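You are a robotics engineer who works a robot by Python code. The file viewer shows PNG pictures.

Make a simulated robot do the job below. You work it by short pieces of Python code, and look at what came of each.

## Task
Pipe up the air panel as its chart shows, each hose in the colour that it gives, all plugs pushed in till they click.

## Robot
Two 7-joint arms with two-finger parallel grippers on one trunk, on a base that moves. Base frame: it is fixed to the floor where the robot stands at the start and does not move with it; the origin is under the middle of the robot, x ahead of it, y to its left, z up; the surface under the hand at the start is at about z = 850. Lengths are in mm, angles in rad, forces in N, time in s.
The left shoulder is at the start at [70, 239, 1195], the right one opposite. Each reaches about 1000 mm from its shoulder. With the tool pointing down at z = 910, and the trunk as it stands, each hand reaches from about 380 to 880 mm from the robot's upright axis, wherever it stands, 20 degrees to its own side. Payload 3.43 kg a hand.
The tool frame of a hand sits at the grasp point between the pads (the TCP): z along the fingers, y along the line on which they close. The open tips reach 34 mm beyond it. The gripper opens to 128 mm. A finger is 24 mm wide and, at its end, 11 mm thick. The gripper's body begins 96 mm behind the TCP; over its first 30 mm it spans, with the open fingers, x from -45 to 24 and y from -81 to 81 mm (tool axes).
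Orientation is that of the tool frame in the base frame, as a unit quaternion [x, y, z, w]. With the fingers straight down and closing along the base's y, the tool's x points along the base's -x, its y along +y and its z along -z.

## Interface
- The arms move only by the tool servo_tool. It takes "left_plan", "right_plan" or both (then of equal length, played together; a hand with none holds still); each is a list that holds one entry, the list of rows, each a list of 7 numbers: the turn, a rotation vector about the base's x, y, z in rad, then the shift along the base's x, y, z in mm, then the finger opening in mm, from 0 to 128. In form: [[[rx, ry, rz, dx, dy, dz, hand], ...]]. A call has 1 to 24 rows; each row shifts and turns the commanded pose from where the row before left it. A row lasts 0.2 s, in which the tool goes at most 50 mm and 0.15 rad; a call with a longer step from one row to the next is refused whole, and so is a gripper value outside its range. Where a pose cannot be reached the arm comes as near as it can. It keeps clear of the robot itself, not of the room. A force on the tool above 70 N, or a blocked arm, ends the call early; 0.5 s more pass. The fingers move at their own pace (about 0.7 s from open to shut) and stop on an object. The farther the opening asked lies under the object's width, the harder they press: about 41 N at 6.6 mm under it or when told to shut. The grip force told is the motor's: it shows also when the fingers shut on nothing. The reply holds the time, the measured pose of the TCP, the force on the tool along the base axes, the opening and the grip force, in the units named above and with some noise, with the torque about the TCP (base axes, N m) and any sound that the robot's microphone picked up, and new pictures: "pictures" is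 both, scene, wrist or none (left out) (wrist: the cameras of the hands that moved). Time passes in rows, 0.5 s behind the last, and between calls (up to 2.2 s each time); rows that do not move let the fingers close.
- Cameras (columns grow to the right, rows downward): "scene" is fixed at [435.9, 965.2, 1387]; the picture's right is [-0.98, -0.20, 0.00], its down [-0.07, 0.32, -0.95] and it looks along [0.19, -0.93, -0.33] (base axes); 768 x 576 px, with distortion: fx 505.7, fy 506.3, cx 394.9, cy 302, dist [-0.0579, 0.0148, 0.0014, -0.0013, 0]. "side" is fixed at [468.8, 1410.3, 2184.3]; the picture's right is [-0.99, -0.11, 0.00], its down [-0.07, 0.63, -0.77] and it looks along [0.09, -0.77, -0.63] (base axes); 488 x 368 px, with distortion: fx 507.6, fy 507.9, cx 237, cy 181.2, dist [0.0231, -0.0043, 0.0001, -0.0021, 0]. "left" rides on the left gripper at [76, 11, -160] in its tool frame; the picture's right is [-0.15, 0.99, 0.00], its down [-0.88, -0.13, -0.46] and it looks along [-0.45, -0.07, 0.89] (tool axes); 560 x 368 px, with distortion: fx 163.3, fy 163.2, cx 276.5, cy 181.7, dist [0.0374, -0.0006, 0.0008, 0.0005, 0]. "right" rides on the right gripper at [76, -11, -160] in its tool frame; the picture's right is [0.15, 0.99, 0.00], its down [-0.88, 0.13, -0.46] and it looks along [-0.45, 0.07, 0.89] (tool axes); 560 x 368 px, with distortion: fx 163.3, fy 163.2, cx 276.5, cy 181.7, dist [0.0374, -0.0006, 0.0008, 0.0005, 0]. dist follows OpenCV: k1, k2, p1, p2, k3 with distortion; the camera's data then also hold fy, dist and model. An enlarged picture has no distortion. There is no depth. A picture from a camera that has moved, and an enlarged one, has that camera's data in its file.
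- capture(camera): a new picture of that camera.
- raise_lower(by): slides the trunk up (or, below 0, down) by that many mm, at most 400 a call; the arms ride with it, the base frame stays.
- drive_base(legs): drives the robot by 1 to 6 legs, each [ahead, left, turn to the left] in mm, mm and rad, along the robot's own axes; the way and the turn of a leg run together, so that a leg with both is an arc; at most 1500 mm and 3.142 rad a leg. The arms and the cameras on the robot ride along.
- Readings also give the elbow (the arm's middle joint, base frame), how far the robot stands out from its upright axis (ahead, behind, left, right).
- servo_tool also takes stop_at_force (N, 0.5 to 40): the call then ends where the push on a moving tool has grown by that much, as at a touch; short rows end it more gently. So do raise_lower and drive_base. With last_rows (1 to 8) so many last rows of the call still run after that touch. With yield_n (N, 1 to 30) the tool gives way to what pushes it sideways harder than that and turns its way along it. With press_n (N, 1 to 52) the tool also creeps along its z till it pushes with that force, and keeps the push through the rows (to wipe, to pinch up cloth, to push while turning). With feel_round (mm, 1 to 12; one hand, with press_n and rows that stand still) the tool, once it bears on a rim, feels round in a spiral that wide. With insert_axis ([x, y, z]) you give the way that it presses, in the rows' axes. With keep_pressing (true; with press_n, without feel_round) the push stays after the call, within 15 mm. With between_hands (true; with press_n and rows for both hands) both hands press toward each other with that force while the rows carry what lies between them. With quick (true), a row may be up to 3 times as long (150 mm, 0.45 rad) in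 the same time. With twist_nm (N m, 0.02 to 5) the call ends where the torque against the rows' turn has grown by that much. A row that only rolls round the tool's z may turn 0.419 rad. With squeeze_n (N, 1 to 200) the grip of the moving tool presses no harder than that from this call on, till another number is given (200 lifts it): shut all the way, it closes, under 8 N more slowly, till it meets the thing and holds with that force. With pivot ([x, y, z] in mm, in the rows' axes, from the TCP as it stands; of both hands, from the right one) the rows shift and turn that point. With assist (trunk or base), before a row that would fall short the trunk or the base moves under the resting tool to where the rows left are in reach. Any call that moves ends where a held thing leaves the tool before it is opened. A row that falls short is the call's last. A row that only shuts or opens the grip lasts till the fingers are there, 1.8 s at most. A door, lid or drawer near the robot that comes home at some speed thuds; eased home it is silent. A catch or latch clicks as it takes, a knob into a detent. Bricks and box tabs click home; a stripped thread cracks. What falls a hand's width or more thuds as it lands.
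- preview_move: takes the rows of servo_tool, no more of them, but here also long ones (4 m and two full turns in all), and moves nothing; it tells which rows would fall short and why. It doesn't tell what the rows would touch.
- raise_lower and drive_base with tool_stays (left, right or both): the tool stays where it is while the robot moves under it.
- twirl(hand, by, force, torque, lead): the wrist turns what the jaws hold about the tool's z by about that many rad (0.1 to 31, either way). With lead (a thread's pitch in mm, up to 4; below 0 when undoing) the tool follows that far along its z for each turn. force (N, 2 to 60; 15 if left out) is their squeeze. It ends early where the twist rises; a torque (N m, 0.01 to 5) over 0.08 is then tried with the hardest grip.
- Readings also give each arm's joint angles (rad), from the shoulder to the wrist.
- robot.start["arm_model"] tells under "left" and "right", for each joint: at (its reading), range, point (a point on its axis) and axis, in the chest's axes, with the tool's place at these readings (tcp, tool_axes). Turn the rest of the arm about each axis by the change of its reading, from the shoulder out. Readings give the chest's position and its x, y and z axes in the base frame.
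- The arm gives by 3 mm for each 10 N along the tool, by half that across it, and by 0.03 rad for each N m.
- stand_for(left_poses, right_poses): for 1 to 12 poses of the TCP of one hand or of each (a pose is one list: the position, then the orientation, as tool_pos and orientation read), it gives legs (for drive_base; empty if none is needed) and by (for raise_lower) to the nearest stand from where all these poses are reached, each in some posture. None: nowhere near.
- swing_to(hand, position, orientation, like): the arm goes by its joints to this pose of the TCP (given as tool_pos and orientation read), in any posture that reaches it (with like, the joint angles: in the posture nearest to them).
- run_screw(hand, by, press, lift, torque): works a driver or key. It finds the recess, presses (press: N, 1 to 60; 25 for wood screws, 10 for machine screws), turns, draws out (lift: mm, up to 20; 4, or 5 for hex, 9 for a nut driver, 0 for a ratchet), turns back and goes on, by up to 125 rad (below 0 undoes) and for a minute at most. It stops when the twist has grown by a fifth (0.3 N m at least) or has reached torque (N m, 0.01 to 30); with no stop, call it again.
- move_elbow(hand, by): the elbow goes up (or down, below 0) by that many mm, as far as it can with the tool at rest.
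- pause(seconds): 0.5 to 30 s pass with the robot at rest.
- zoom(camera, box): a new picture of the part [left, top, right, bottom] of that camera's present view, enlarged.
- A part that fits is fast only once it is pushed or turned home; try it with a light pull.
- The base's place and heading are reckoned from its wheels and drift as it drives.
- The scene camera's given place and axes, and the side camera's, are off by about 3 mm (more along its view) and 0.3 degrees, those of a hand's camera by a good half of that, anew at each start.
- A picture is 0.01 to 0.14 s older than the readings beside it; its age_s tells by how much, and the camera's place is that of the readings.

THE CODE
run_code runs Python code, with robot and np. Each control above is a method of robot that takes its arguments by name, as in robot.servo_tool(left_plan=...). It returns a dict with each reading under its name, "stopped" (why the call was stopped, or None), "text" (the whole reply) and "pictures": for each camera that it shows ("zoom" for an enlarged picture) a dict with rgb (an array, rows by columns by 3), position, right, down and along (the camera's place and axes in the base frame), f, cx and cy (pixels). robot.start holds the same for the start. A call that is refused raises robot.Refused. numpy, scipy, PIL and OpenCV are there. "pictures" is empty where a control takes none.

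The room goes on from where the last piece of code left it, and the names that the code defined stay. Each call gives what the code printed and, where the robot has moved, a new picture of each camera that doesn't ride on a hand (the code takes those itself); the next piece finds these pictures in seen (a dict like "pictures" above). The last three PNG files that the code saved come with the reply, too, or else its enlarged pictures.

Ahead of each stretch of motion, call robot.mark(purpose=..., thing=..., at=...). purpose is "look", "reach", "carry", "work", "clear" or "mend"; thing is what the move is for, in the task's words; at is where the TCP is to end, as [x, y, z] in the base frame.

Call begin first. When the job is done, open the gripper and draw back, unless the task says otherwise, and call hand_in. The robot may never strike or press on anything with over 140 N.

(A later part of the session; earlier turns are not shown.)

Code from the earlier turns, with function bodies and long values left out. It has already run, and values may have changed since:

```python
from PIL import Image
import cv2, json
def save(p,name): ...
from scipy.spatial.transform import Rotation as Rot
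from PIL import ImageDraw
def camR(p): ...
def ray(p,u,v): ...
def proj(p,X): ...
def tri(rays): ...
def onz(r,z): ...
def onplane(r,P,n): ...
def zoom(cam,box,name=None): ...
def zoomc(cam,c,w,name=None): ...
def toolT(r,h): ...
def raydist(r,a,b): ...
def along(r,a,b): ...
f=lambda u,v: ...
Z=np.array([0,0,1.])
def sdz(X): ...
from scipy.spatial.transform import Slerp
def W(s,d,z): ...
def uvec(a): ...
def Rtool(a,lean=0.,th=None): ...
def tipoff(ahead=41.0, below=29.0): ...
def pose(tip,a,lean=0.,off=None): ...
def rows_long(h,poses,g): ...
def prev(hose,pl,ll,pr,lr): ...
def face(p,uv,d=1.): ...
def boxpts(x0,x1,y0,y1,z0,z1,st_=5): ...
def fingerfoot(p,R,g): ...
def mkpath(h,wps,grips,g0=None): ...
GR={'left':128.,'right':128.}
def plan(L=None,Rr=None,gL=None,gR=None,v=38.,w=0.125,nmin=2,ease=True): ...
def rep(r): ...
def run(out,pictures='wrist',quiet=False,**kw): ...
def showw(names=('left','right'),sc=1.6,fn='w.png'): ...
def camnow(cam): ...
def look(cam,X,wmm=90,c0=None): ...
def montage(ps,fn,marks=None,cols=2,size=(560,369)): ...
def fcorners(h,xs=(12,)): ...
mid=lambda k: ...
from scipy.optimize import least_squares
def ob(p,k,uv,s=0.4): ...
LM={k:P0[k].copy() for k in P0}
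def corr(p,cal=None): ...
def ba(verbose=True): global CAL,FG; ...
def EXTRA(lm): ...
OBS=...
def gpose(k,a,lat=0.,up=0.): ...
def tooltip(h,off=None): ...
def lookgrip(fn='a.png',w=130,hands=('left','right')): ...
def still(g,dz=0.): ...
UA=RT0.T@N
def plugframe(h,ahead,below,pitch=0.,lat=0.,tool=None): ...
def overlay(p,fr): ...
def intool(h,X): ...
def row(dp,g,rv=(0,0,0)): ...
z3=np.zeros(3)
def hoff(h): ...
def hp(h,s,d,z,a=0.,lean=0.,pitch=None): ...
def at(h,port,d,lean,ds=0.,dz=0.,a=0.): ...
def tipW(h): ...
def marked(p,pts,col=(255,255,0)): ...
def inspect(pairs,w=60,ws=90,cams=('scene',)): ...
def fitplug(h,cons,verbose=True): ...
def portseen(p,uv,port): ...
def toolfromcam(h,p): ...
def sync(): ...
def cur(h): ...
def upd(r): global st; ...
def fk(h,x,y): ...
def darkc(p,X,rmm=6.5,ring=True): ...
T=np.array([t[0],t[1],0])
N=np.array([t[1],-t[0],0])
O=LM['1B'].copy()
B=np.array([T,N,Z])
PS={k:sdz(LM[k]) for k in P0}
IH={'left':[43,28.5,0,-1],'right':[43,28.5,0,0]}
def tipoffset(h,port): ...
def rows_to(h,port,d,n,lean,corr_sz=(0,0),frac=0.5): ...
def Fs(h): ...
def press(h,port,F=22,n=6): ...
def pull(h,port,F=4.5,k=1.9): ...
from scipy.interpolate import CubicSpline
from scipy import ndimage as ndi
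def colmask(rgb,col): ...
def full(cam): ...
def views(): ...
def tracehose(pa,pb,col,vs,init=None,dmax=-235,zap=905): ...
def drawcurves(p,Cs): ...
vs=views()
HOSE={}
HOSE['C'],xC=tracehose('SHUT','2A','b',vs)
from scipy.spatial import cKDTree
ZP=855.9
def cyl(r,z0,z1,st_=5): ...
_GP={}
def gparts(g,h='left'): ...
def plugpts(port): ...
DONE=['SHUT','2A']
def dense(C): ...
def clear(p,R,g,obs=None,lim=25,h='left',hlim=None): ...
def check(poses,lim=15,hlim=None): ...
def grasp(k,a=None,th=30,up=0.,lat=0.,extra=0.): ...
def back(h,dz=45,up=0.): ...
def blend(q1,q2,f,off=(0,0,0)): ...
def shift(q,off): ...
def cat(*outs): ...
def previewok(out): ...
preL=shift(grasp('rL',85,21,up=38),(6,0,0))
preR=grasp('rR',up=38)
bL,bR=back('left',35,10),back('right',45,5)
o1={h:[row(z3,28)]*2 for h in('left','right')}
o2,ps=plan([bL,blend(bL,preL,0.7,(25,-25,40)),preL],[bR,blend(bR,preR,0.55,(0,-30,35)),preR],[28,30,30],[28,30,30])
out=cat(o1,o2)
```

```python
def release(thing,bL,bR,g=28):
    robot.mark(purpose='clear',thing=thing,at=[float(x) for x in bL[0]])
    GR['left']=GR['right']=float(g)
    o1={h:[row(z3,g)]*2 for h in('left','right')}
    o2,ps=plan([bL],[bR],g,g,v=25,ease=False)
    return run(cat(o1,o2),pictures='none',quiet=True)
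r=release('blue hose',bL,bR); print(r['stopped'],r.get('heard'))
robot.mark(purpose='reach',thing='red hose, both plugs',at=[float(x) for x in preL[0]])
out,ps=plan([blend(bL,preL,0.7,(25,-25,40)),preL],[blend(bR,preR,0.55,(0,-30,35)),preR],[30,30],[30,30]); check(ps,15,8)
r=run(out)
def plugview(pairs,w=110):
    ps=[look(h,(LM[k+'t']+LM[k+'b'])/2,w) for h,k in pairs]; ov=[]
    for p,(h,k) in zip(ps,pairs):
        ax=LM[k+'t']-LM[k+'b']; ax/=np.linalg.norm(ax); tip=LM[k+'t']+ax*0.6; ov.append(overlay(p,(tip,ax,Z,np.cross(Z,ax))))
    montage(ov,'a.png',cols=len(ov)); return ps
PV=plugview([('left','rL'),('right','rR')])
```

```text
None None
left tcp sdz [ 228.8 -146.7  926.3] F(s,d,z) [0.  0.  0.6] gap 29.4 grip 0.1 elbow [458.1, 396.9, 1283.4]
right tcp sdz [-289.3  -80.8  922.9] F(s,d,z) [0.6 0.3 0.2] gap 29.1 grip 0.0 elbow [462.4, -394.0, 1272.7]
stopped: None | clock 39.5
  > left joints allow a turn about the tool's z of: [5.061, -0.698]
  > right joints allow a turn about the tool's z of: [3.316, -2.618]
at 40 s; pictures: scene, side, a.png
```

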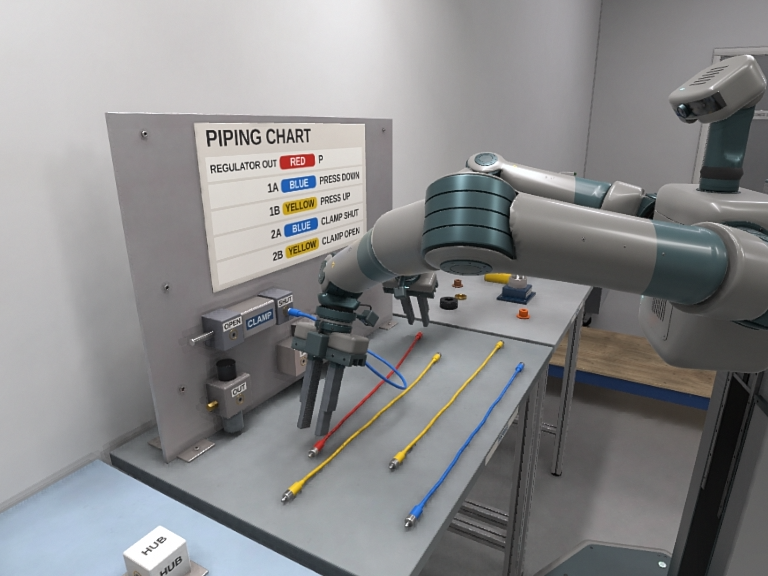

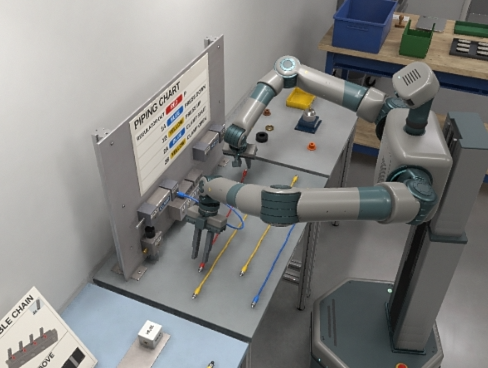

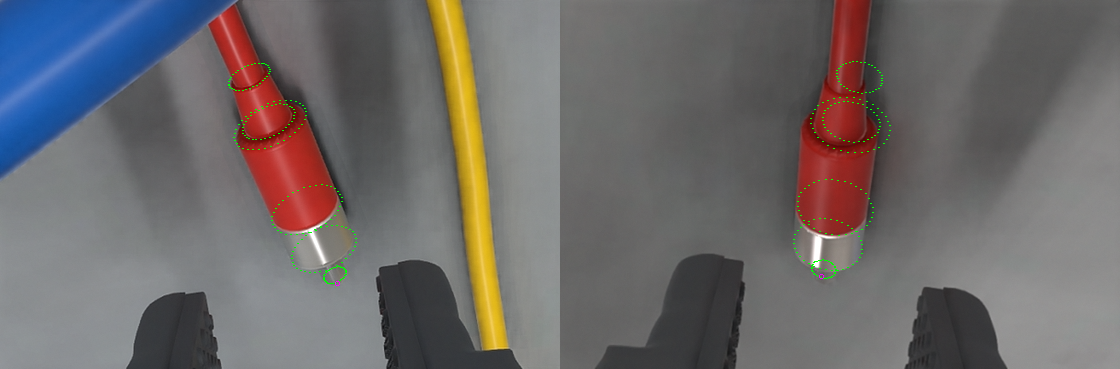

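```python
def setplug(k,p,tip_uv,boot_uv):
    LM[k+'t']=onz(ray(corr(p),*tip_uv),ZP); LM[k+'b']=onz(ray(corr(p),*boot_uv),ZP); print(k,sdz(LM[k+'t']),sdz(LM[k+'b']),np.linalg.norm(LM[k+'t']-LM[k+'b']))
setplug('rR',PV[1],(263,277),(285,84))
def err(h,q): return B@(cur(h)[0]-q[0])
def pick(qL,qR,thing,g=30):
    robot.mark(purpose='reach',thing=thing,at=[float(x) for x in qL[0]])
    out,ps=plan([shift(qL,(0,0,14)),shift(qL,(0,0,1.5))],[shift(qR,(0,0,14)),shift(qR,(0,0,1.5))],g,g,v=14); check(ps,12,6)
    r=run(out,quiet=True); print(r['stopped'],'err',err('left',qL).round(1),err('right',qR).round(1),Fs('left').round(1),Fs('right').round(1))
    if r['stopped'] or max(np.abs(err('left',qL)).max(),np.abs(err('right',qR)).max())>6 or max(np.linalg.norm(Fs(h)) for h in('left','right'))>6: return False
    out={}
    for h,q in(('left',qL),('right',qR)):
        d=(q[0]-cur(h)[0])*0.8; out[h]=[row(d,g-4),row(z3,20),row(z3,12),row(z3,0),row(z3,0)]
    r=run(out); print('err',err('left',qL).round(1),err('right',qR).round(1)); return True
def sethold(h,k,th=30):
    """in-hand pose from the plug's place on the table"""
    p,R=cur(h); u=R@UA; a=np.degrees(np.arcsin(u[2])); u[2]=0; u/=np.linalg.norm(u)
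    ax=LM[k+'t']-LM[k+'b']; ax/=np.linalg.norm(ax); Q=(LM[k+'t']+LM[k+'b'])/2-4.4*ax; tip=p+u*((Q-p)@u+30.6); tip[2]=ZP
    v=intool(h,tip); IH[h]=[v[0],v[1],-a,0.]; print(h,np.round(IH[h],1))
def holdview(w=80):
    G=[look(h,tipW(h)-cur(h)[1]@UA*22,w) for h in('left','right')]
    montage([overlay(p,plugframe(h,*IH[h])) for p,h in zip(G,('left','right'))],'a.png'); return G
qL=grasp('rL',85,21,lat=-1.5,extra=0.5); qR=grasp('rR')
if pick(qL,qR,'red hose, both plugs'):
    sethold('left','rL'); sethold('right','rR'); G=holdview()
```

```text
rR [-333.26  -75.23  855.9 ] [-283.53  -84.18  855.9 ] 50.528392657254116
None err [0.3 0.6 2. ] [ 0.1 -0.4  0.1] [ 0.7 -0.3  0.4] [-0.8  0.5 -0.6]
left tcp sdz [ 221.5 -147.9  884.5] F(s,d,z) [0.4 0.1 0.8] gap 12.2 grip 38.9 elbow [469.1, 387.4, 1262.7]
right tcp sdz [-290.7  -82.   886.7] F(s,d,z) [ 1.  -0.5  0. ] gap 12.3 grip 38.9 elbow [468.4, -392.2, 1251.1]
stopped: None | clock 42.4
  > left joints allow a turn about the tool's z of: [5.061, -0.698]
  > right joints allow a turn about the tool's z of: [3.316, -2.618]
err [-1.2 -1.  -0.5] [1.6 0.7 0.8]
left [45.4 22.3  9.3  0. ]
right [45.  30.   0.1  0. ]
at 42 s; pictures: scene, side, a.png
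```

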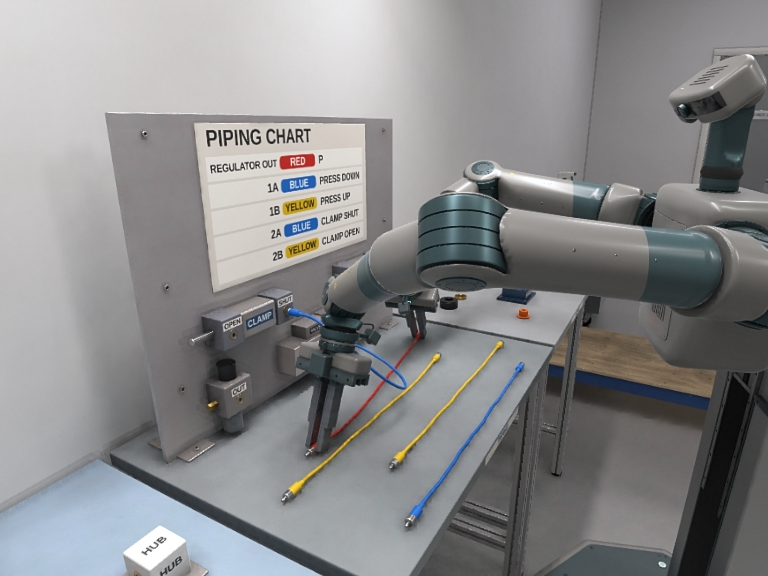

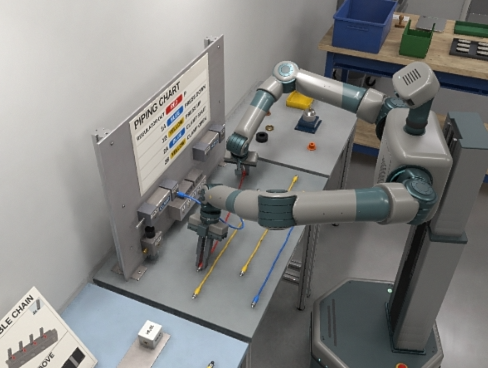

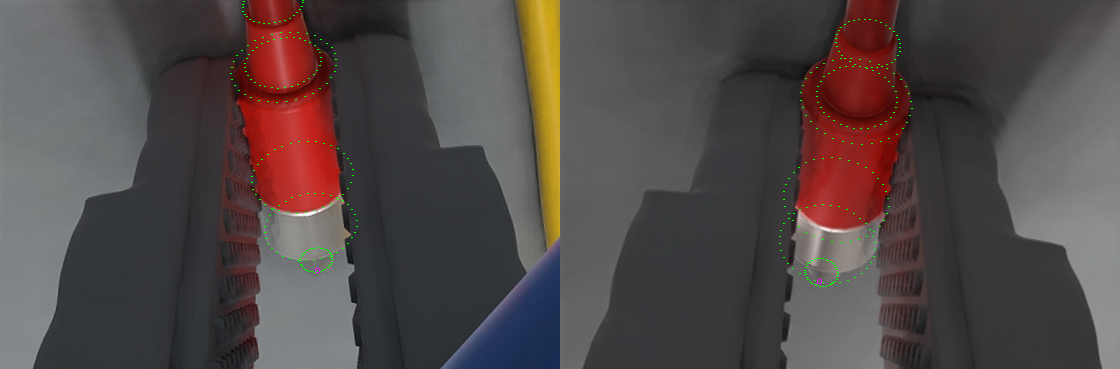

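```python
IH['right']=[43.8,30.4,0.,0.]
def boots(ps): return [round(np.linalg.norm(p+R@(hoff('left')-UA*52)-q-Q@(hoff('right')-UA*52))) for (p,R,_),(q,Q,_) in zip(ps['left'],ps['right'])]
print(sdz(tipW('left')),sdz(tipW('right')), np.linalg.norm(tipW('left')-cur('left')[1]@UA*52-tipW('right')+cur('right')[1]@UA*52))
L=[hp('left',262,-172,880,85),hp('left',266,-262,892,85),hp('left',285,-255,975,62,3),hp('left',285,-160,1000,25,6),at('left','OUT',-55,8,8,22,5),at('left','OUT',-11,8)]
Rr_=[hp('right',-331,-104,880,-81),hp('right',-326,-236,892,-84),hp('right',-235,-250,985,-62,-5),hp('right',-25,-165,1010,-25,-15),at('right','P',-55,-20,-14,24,-5),at('right','P',-11,-20)]
out,ps=plan(L,Rr_,0,0,v=36); print(len(out['left'])); check(ps,14,10); print(boots(ps)); ok=previewok(out)
```

```text
[ 261.37 -144.35  855.9 ] [-332.87  -74.61  855.51] 496.24055668836735
21
[496, 494, 493, 491, 490, 485, 470, 449, 427, 401, 371, 339, 307, 279, 256, 235, 217, 202, 192, 185, 182]
every row is in reach
at 42 s; pictures: scene, side
```

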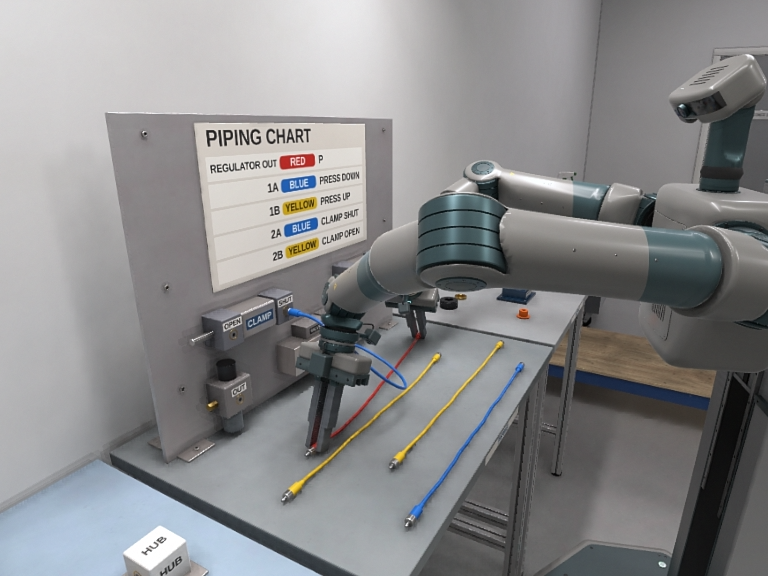

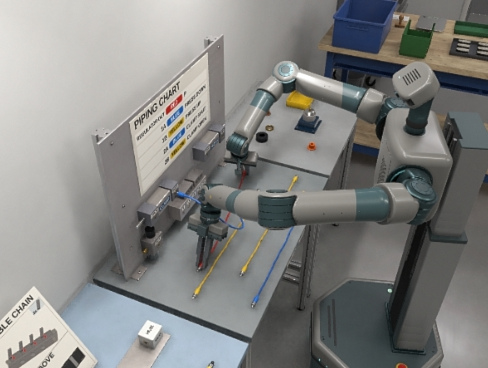

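```python
L[0]=hp('left',262.5,-166,886,85); L[1]=hp('left',267.5,-264,898,85); Rr_[0]=hp('right',-332,-100,886,-81); Rr_[1]=hp('right',-328,-240,898,-84)
out,ps=plan(L,Rr_,0,0,v=36); print(len(out['left'])); check(ps,14,10); print(boots(ps))
robot.mark(purpose='carry',thing='red hose to P and REGULATOR OUT',at=[float(x) for x in Rr_[-1][0]])
r=run(out); showw(fn='c.png')
V=inspect([('left','OUT'),('right','P')],w=80,ws=70)
```

```text
21
[496, 496, 495, 494, 493, 491, 476, 453, 429, 403, 373, 340, 309, 280, 257, 236, 217, 202, 192, 185, 182]
left tcp sdz [265.9 -53.3 955.5] F(s,d,z) [ 0.2 -0.2 -0.1] gap 12.2 grip 38.5 elbow [438.2, 459.2, 1236.6]
right tcp sdz [ 67.1 -55.  953.8] F(s,d,z) [-0.7 -0.9  0.1] gap 12.3 grip 38.0 elbow [496.7, -258.5, 1252.7]
stopped: None | clock 48.0
  > left joints allow a turn about the tool's z of: [3.142, -2.967]
  > right joints allow a turn about the tool's z of: [4.887, -1.92]
left OUT tip-port (s,d,z) [  1.4 -11.7   1.3] axis [0. 1. 0.]
right P tip-port (s,d,z) [-2.5 -9.7  0. ] axis [ 0.  1. -0.]
at 48 s; pictures: scene, side, c.png, a.png, b.png
```

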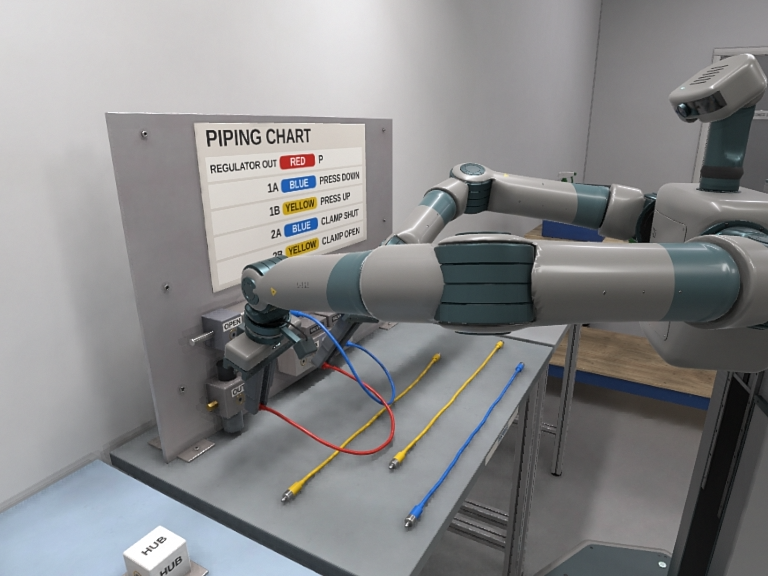

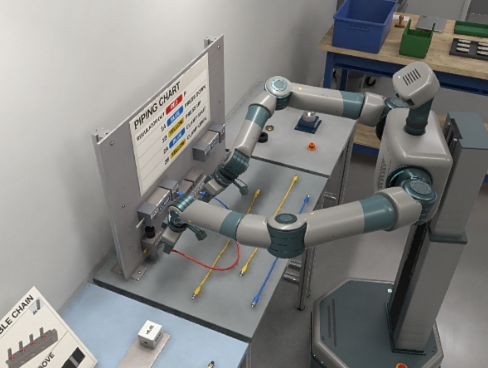

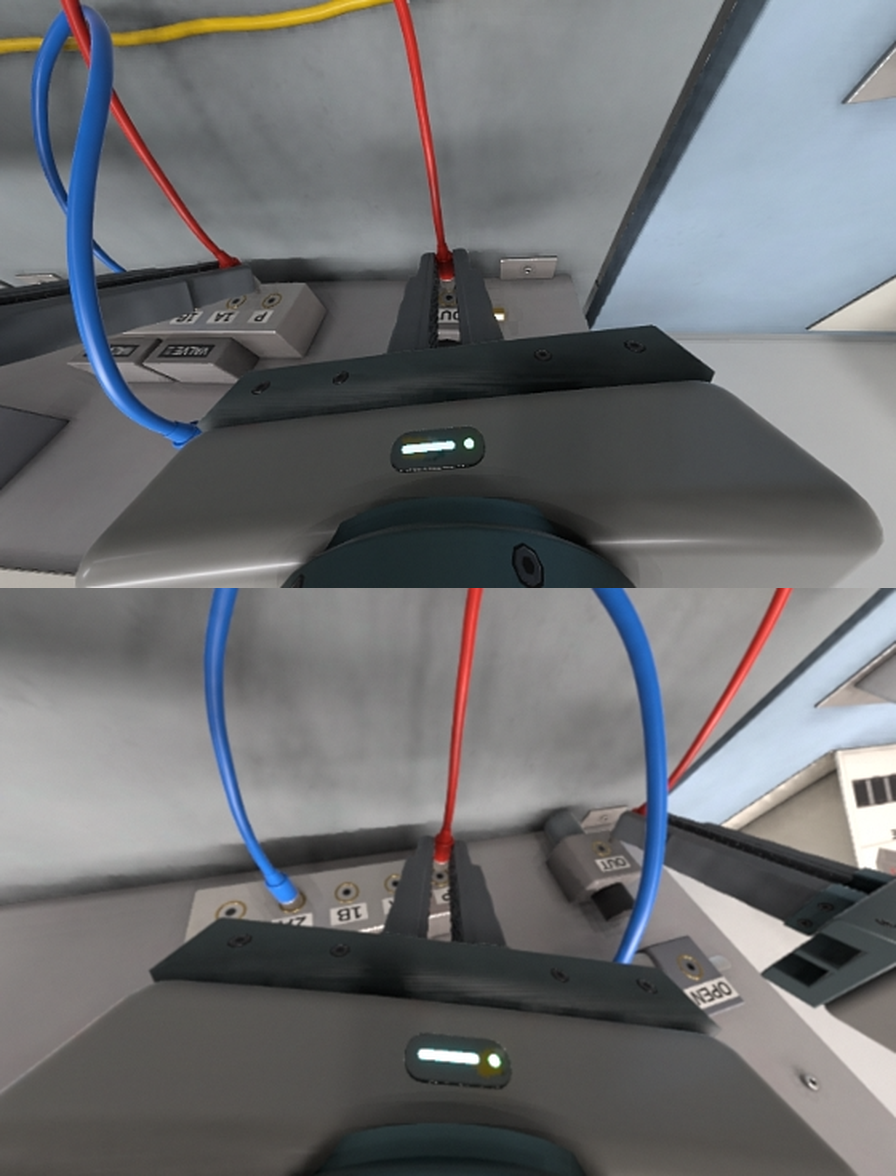

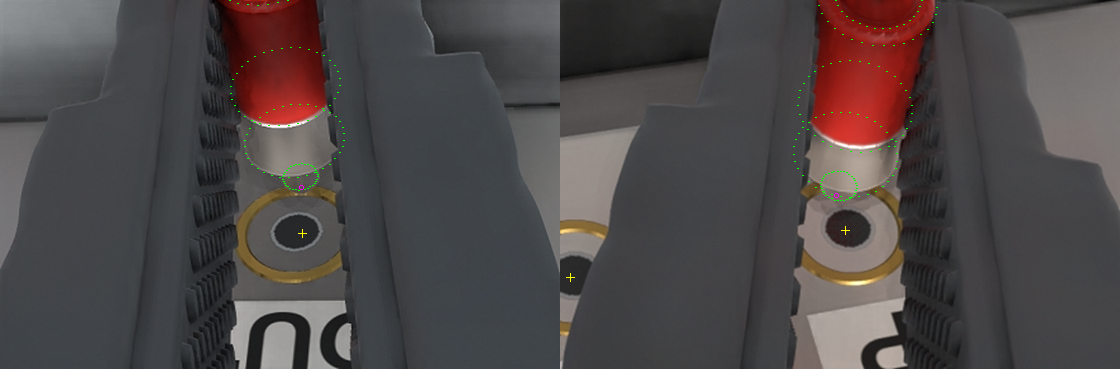

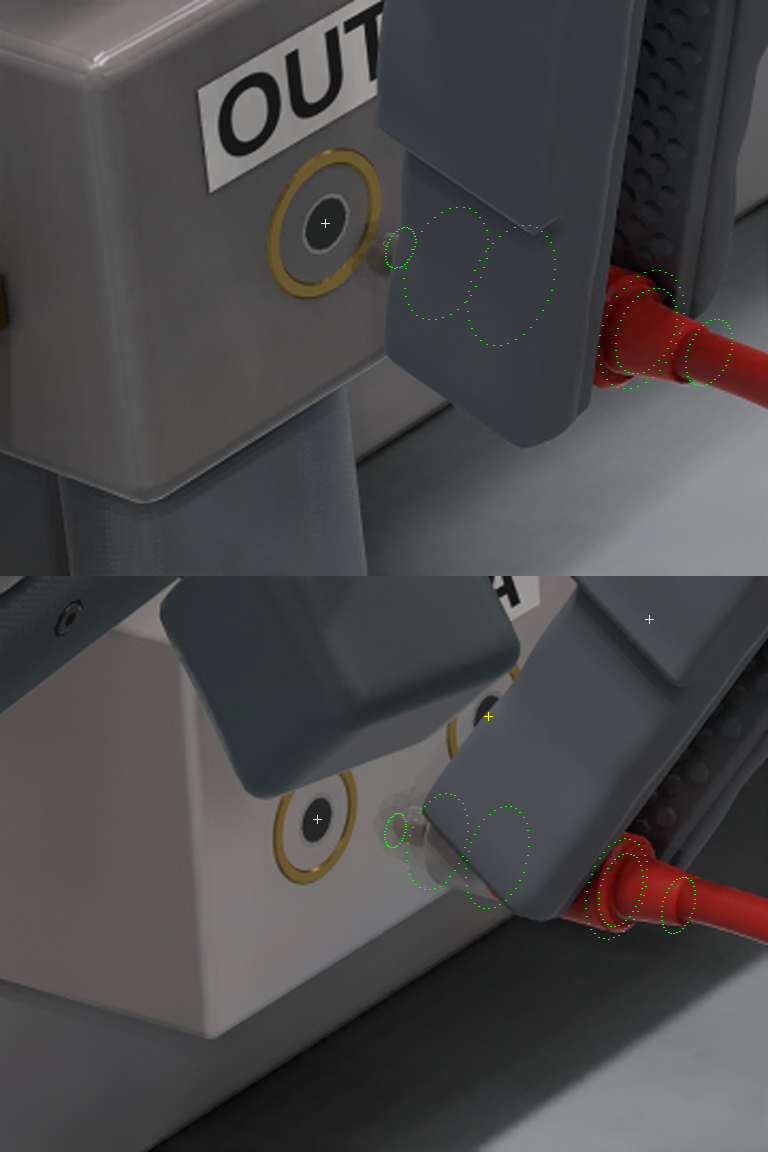

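```python
IH['right']=[42.9,30.4,0.,0.]
def portcorr(h,port,p):
    d=darkc(p,LM[port])
    if d is None or d[2]<0.5 or np.abs(d[1][:2]).max()>2.5: print('no ring',port); return (0.,0.)
    print('ring',port,d[1].round(1),round(d[2],2)); return (d[1][0],d[1][1]*0.6)
def ease(jobs,V,depth=5.):
    out={h:rows_to(h,port,depth,7,lean,portcorr(h,port,V[h]),0.35)+[row(z3,0)] for h,port,lean in jobs}
    h,port,lean=jobs[0]
    robot.mark(purpose='work',thing='push the plugs into '+' and '.join(j[1] for j in jobs),at=[float(x) for x in at(h,port,10,lean)[0]])
    r=run(out,quiet=True)
    for h,port,lean in jobs: print('ease',h,port,tipoffset(h,port).round(1),'F',Fs(h).round(1),r['stopped'],r.get('heard'))
def entered(h,port): return tipoffset(h,port)[1]>2.0
def pullboth(jobs,F=4.5):
    K={'left':2.4,'right':1.95}; out={}; o0={}
    for h,port,_ in jobs:
        dist=(F-Fs(h)[1])/K[h]; o0[h]=tipoffset(h,port); out[h]=[row(-N*dist*f,0) for f in (0.4,0.3,0.2,0.1)]+[row(z3,0)]*2
    robot.mark(purpose='work',thing='light pull on the plugs in '+' and '.join(j[1] for j in jobs),at=[float(x) for x in cur(jobs[0][0])[0]])
    r=run(out,quiet=True); ok=True
    for h,port,_ in jobs:
        o=tipoffset(h,port); print('pull',h,port,'off',o.round(1),'F',Fs(h).round(1),r.get('heard')); ok&=(o[1]>o0[h][1]-2 and Fs(h)[1]>2)
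    return ok
def home(jobs):
    for h,port,lean in jobs:
        if not entered(h,port): print('not entered',port); return False
        robot.mark(purpose='work',thing='press the plug home in '+port,at=[float(x) for x in at(h,port,10,lean)[0]])
        ok,o=press(h,port,n=7)
        if not ok: return False
    return pullboth(jobs)
jobs=[('right','P',-20),('left','OUT',8)]
ease(jobs,V)
print(home(jobs))
V=inspect([('left','OUT'),('right','P')],w=80,ws=70)
```

```text
ring P [ 0.2 -0.2  8.4] 0.78
ring OUT [-0.9 -0.1  8.5] 0.83
ease right P [ 1.   2.3 -1.8] F [-1.4 -2.2 -1.8] None None
ease left OUT [-0.9  3.3 -0.2] F [ 0.2 -7.1  3.2] None None
press right P heard snap stopped None off [ 1.1 10.  -1.9] F [ -7.7 -20.    0.9]
press left OUT heard snap stopped None off [-0.7  7.5 -0.5] F [  1.4 -17.3   3.4]
pull right P off [ 0.9  9.8 -0.9] F [ 0.1  4.5 -2.1] None
pull left OUT off [-2.7  7.3  0.7] F [ 2.  -0.7  4.1] None
False
left OUT tip-port (s,d,z) [-2.7  7.3  0.7] axis [-0.  1.  0.]
right P tip-port (s,d,z) [ 0.9  9.8 -0.9] axis [0. 1. 0.]
at 55 s; pictures: scene, side, a.png, b.png
```

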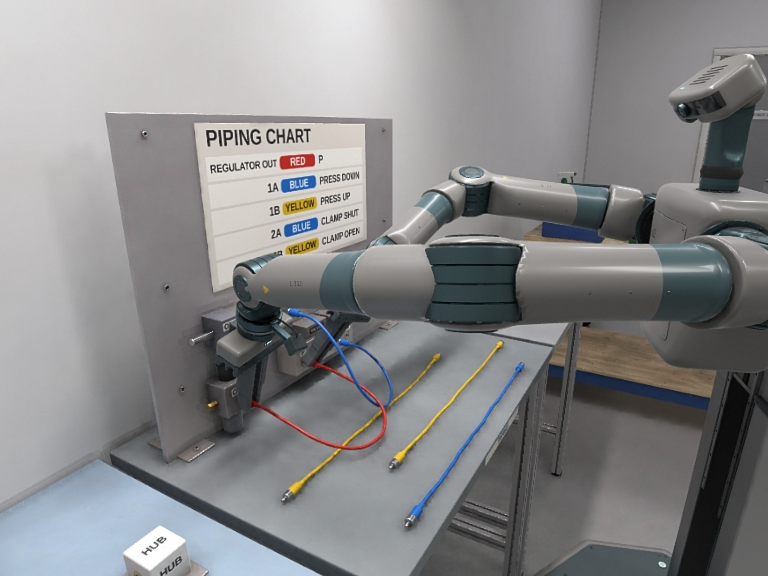

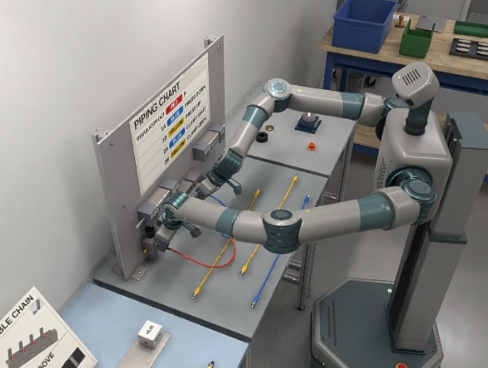

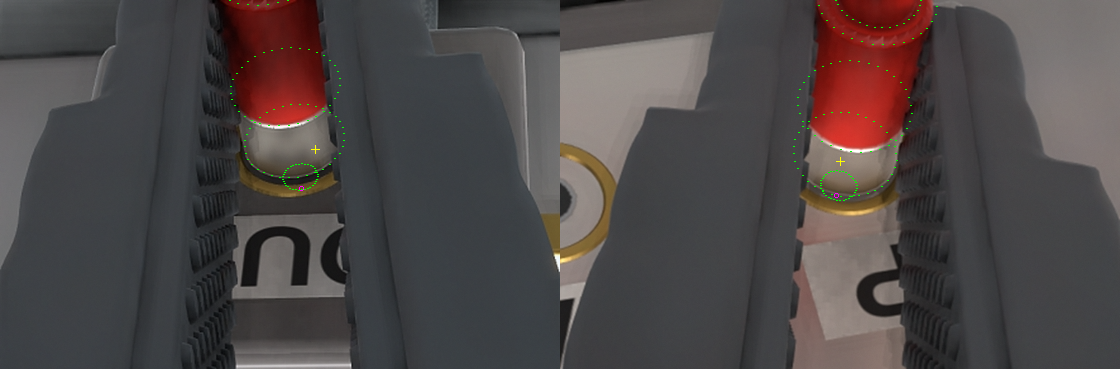

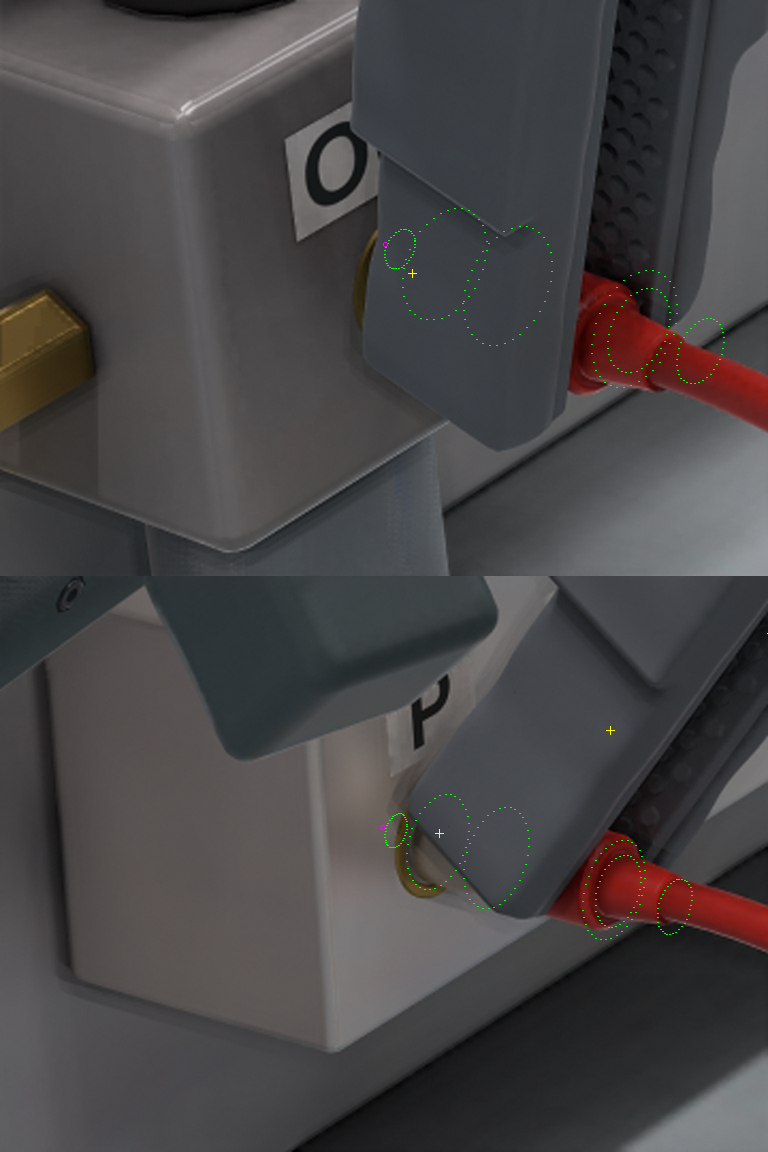

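```python
r=run({'left':[row(-N*1.4,0)]*2+[row(z3,0)]*2},quiet=True); print(tipoffset('left','OUT'),Fs('left'),r.get('heard'))
DONE+=['P','OUT']
vs=views()
HOSE['C'],xC=tracehose('SHUT','2A','b',vs,init=xC)
HOSE['R'],xR=tracehose('OUT','P','r',vs,dmax=-240,zap=890)
print(np.c_[HOSE['C'],HOSE['R']][::4].round(0))
montage([drawcurves(p,list(HOSE.values())) for p in vs],'a.png',size=(768,500))
```

```text
[-1.68  8.9  -0.39] [3.9  5.38 2.5 ] None
[[ 122.  -42. 1049.  261.  -42.  924.]
 [ 123.  -75. 1040.  260.  -75.  918.]
 [ 120. -106. 1023.  259. -107.  906.]
 [ 110. -135. 1007.  257. -139.  896.]
 [  95. -160.  990.  252. -171.  888.]
 [  82. -181.  966.  241. -201.  882.]
 [  74. -195.  935.  220. -222.  875.]
 [  67. -199.  902.  190. -232.  866.]
 [  52. -192.  872.  158. -231.  858.]
 [  29. -177.  854.  127. -221.  853.]
 [   2. -160.  856.  101. -206.  860.]
 [ -21. -141.  875.   83. -184.  876.]
 [ -30. -117.  896.   79. -155.  895.]
 [ -34.  -92.  913.   80. -116.  911.]
 [ -39.  -65.  922.   80.  -71.  921.]]
at 56 s; pictures: scene, side, a.png
```

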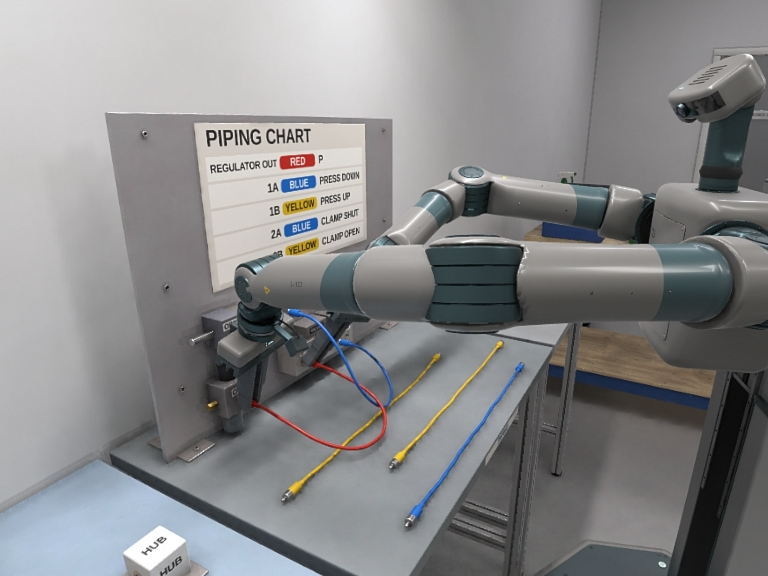

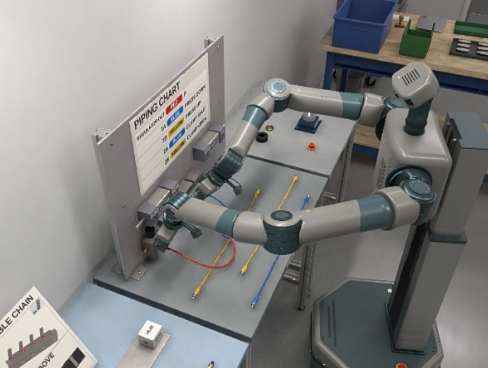

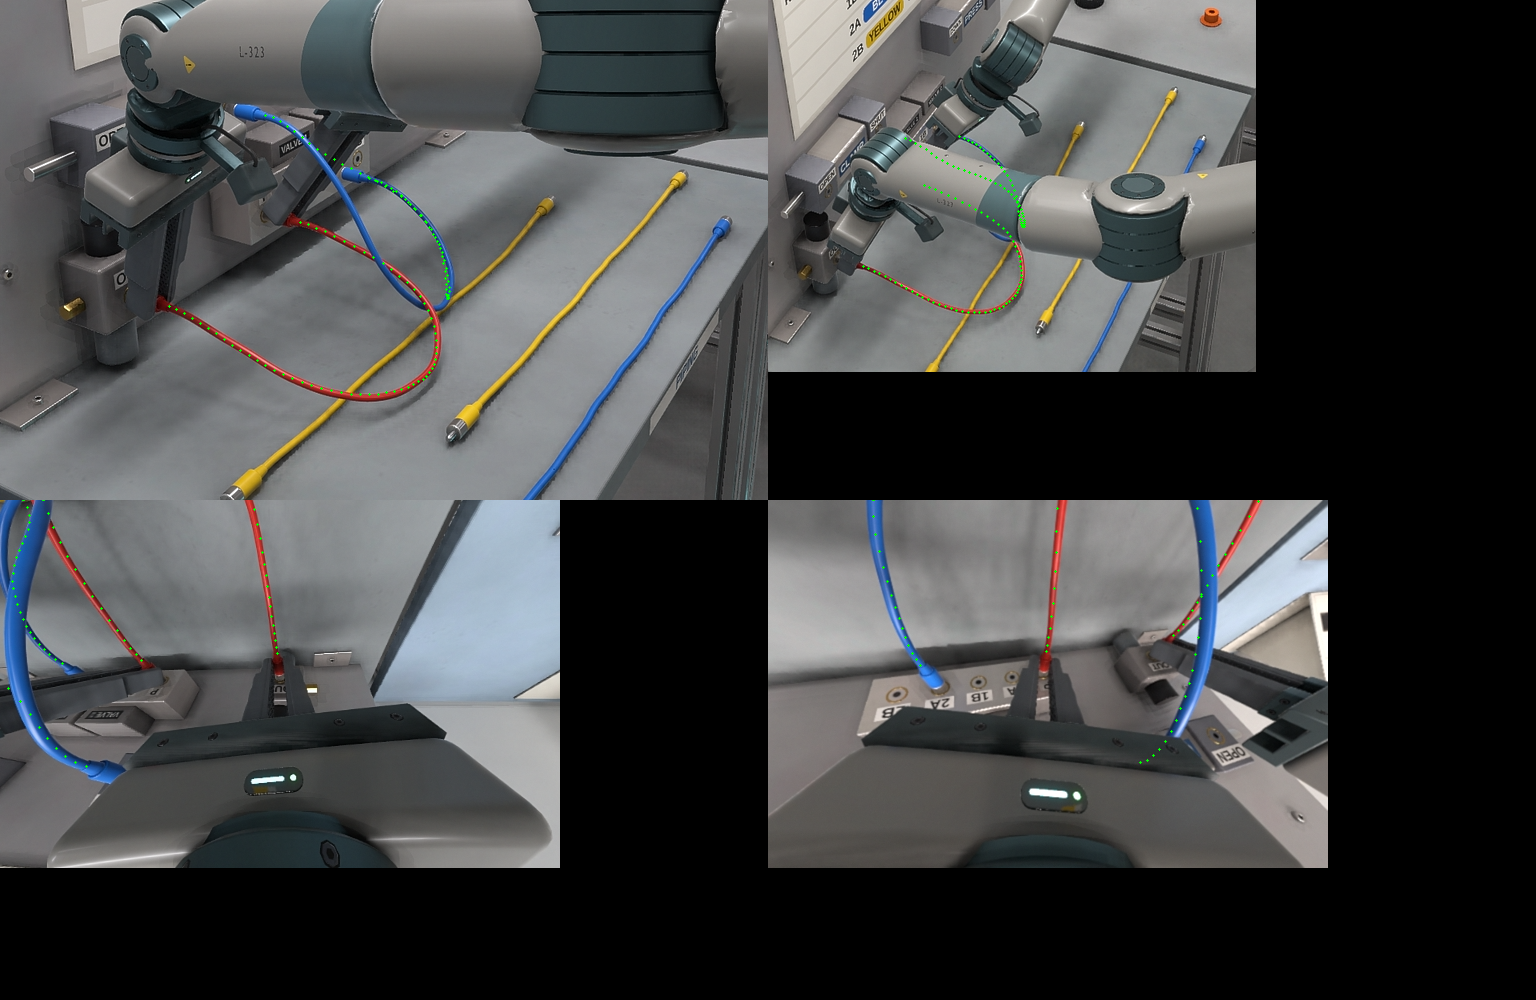

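```python
HOSE['C'],xC=tracehose('SHUT','2A','b',vs,init=np.array([(122,-98,1028),(124,-138,982),(120,-160,925),(92,-178,875),(35,-178,866),(-15,-150,885),(-36,-100,912)],float))
print(HOSE['C'][::4].round(0))
montage([drawcurves(p,list(HOSE.values())) for p in vs],'a.png',size=(768,500))
preL=grasp('y1L',up=38); preR=grasp('y1R',up=38)
bL,bR=back('left',40,5),back('right',45,8)
mL=blend(bL,preL,0.6,(15,-10,25)); mR=blend(bR,preR,0.5,(-10,-10,35))
out,ps=plan([bL,mL,preL],[bR,mR,preR],[28,30,30],[28,30,30]); print(len(out['left'])); check(ps,14,10); ok=previewok(out)
print(clear(*grasp('y1L'),30),clear(*grasp('y1R'),30,h='right'), clear(*cur('right'),28,h='right'))
```

```text
[[ 122.  -42. 1049.]
 [ 123.  -74. 1041.]
 [ 127. -103. 1021.]
 [ 131. -128.  997.]
 [ 134. -150.  970.]
 [ 132. -168.  942.]
 [ 122. -179.  913.]
 [ 103. -184.  887.]
 [  75. -185.  869.]
 [  43. -182.  861.]
 [  13. -171.  868.]
 [ -11. -151.  884.]
 [ -25. -124.  900.]
 [ -33.  -95.  913.]
 [ -39.  -66.  922.]]
17
left 0 [265. -38. 974.] [('fing', 'plugOUT', 8.2)]
every row is in reach
[] [] [('fing', 'man', 5.6), ('fing', 'hoseR', 14.0), ('fing', 'plugP', 6.1), ('body', 'hoseC', 20.3)]
at 56 s; pictures: scene, side, a.png
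```

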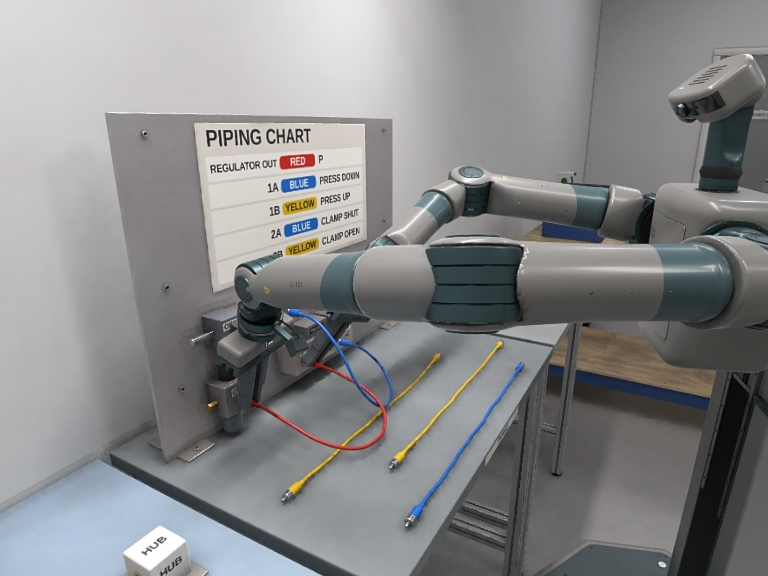

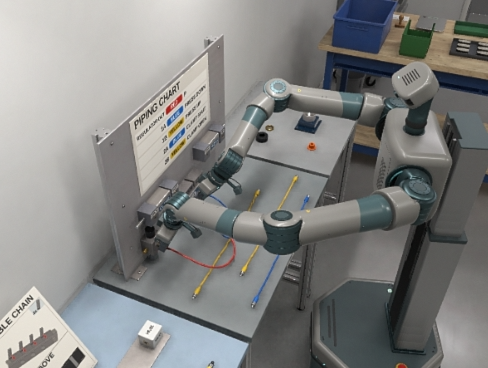

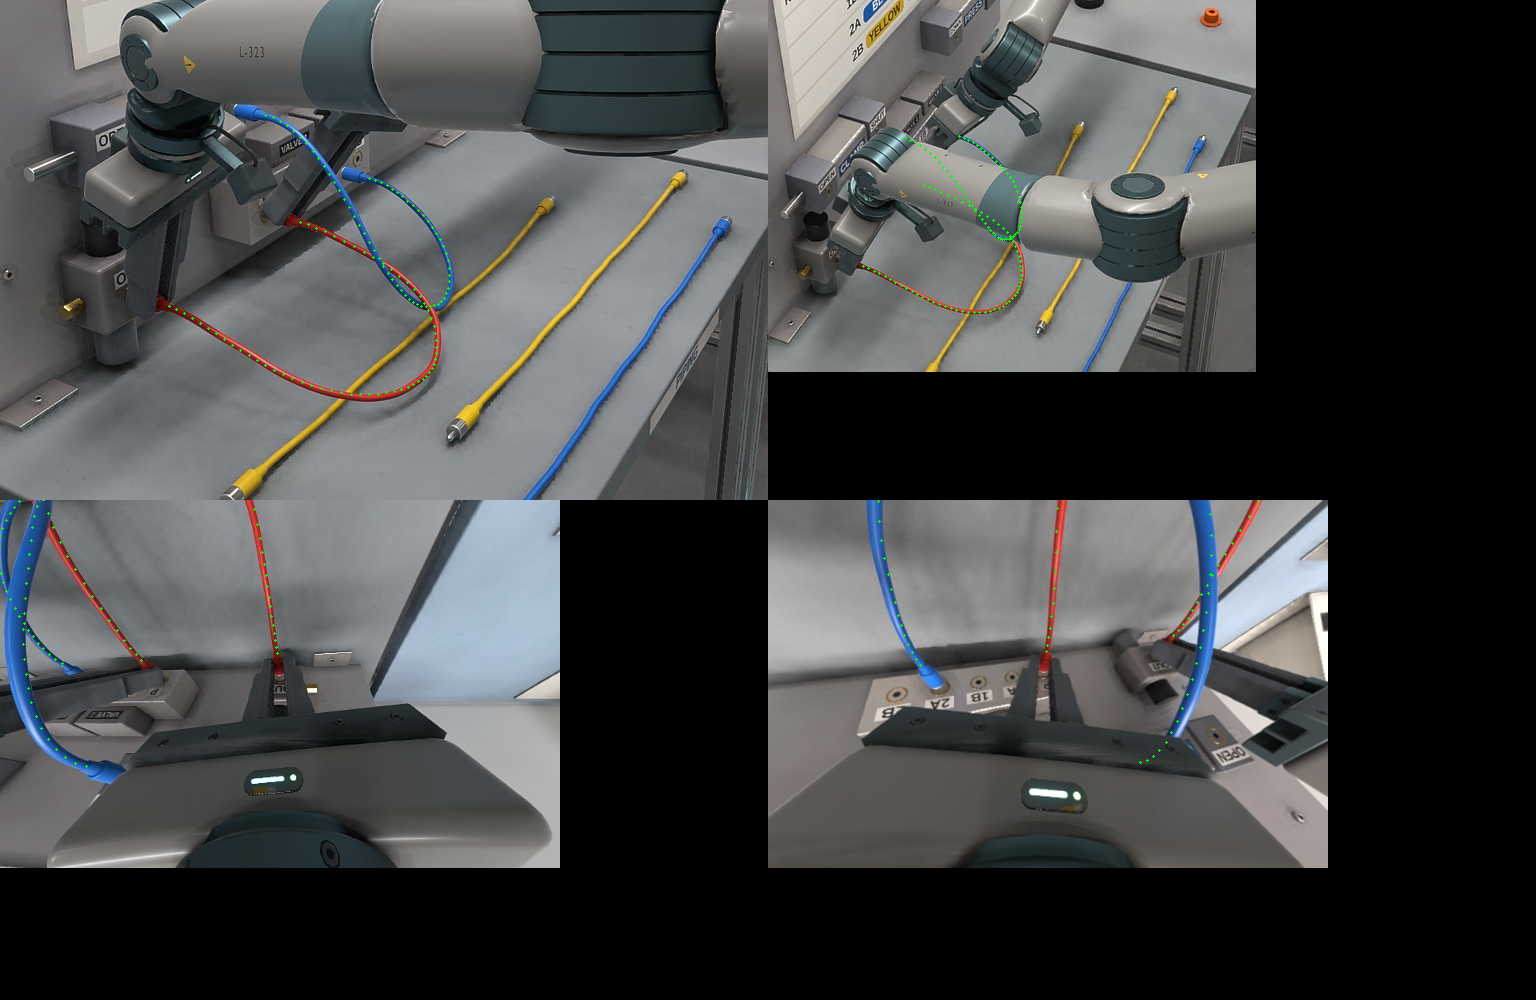

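```python
r=release('red hose',bL,bR); print(r['stopped'],r.get('heard'))
robot.mark(purpose='reach',thing='first yellow hose, both plugs',at=[float(x) for x in preL[0]])
out,ps=plan([mL,preL],[mR,preR],[30,30],[30,30]); check(ps,14,8)
r=run(out)
PV=plugview([('left','y1L'),('right','y1R')])
```

```text
None None
left tcp sdz [ 328.  -183.1  923.5] F(s,d,z) [-0.1  0.3  0.2] gap 29.4 grip 0.0 elbow [438.4, 449.4, 1270.7]
right tcp sdz [-188.1 -176.8  925.1] F(s,d,z) [0.5 1.9 1.2] gap 29.2 grip 0.0 elbow [488.5, -314.0, 1258.4]
stopped: None | clock 61.6
  > left joints allow a turn about the tool's z of: [5.236, -0.873]
  > right joints allow a turn about the tool's z of: [3.142, -2.967]
at 62 s; pictures: scene, side, a.png
```

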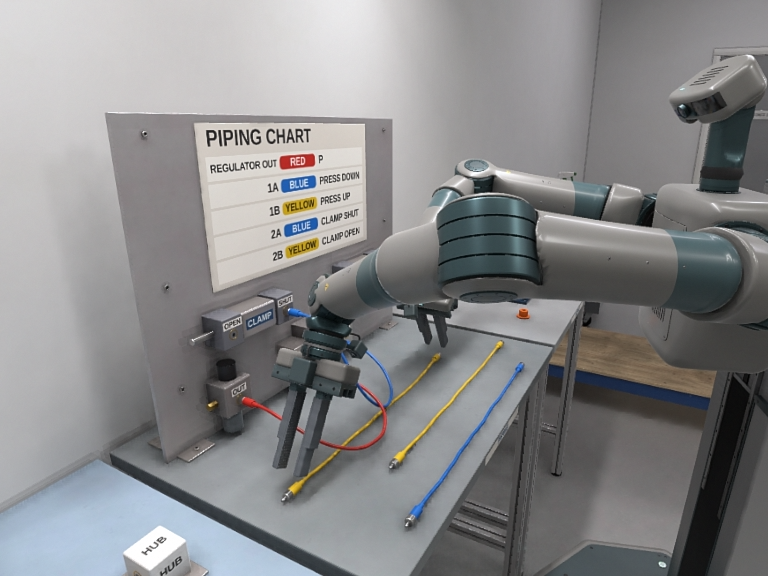

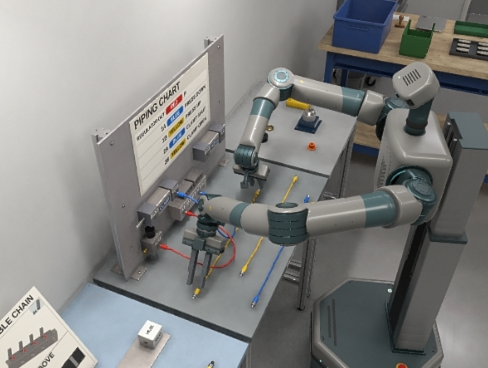

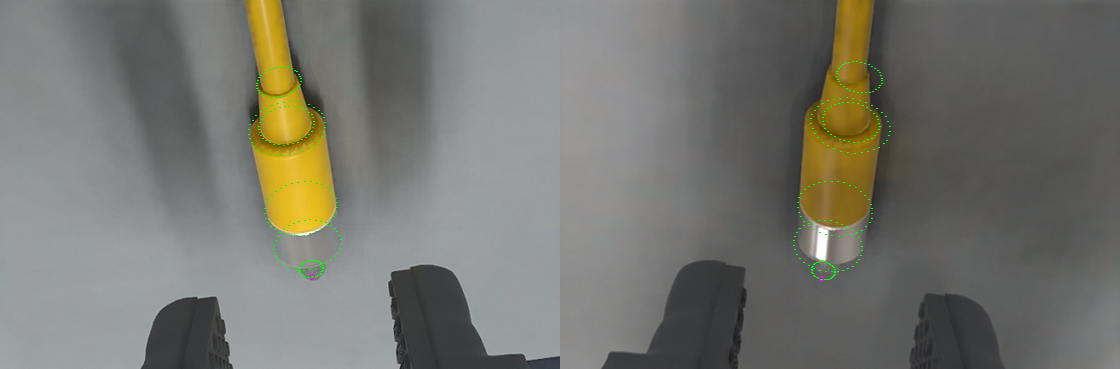

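```python
setplug('y1R',PV[1],(265,272),(290,73))
qL=grasp('y1L'); qR=grasp('y1R')
if pick(qL,qR,'first yellow hose, both plugs'):
    sethold('left','y1L'); sethold('right','y1R'); G=holdview()
```

```text
y1R [-228.82 -175.51  855.9 ] [-177.96 -178.53  855.9 ] 50.95088696305074
None err [1.4 0.6 1.2] [0.7 0.7 3.3] [ 0.1  0.2 -0.5] [-0.7  0.5 -0.5]
left tcp sdz [ 325.3 -184.   886.5] F(s,d,z) [-0.7 -0.7  2. ] gap 12.1 grip 38.9 elbow [441.5, 450.8, 1239.8]
right tcp sdz [-186.7 -179.3  885.5] F(s,d,z) [ 0.4  0.4 -0.5] gap 12.8 grip 39.2 elbow [490.1, -306.2, 1235.2]
stopped: None | clock 64.2
  > left joints allow a turn about the tool's z of: [5.236, -0.873]
  > right joints allow a turn about the tool's z of: [3.142, -2.967]
err [-0.3 -0.2 -0.5] [-0.9 -0.5 -1. ]
left [43.9 28.5  0.4  0. ]
right [42.5 28.4 -0.2  0. ]
at 64 s; pictures: scene, side, a.png
```

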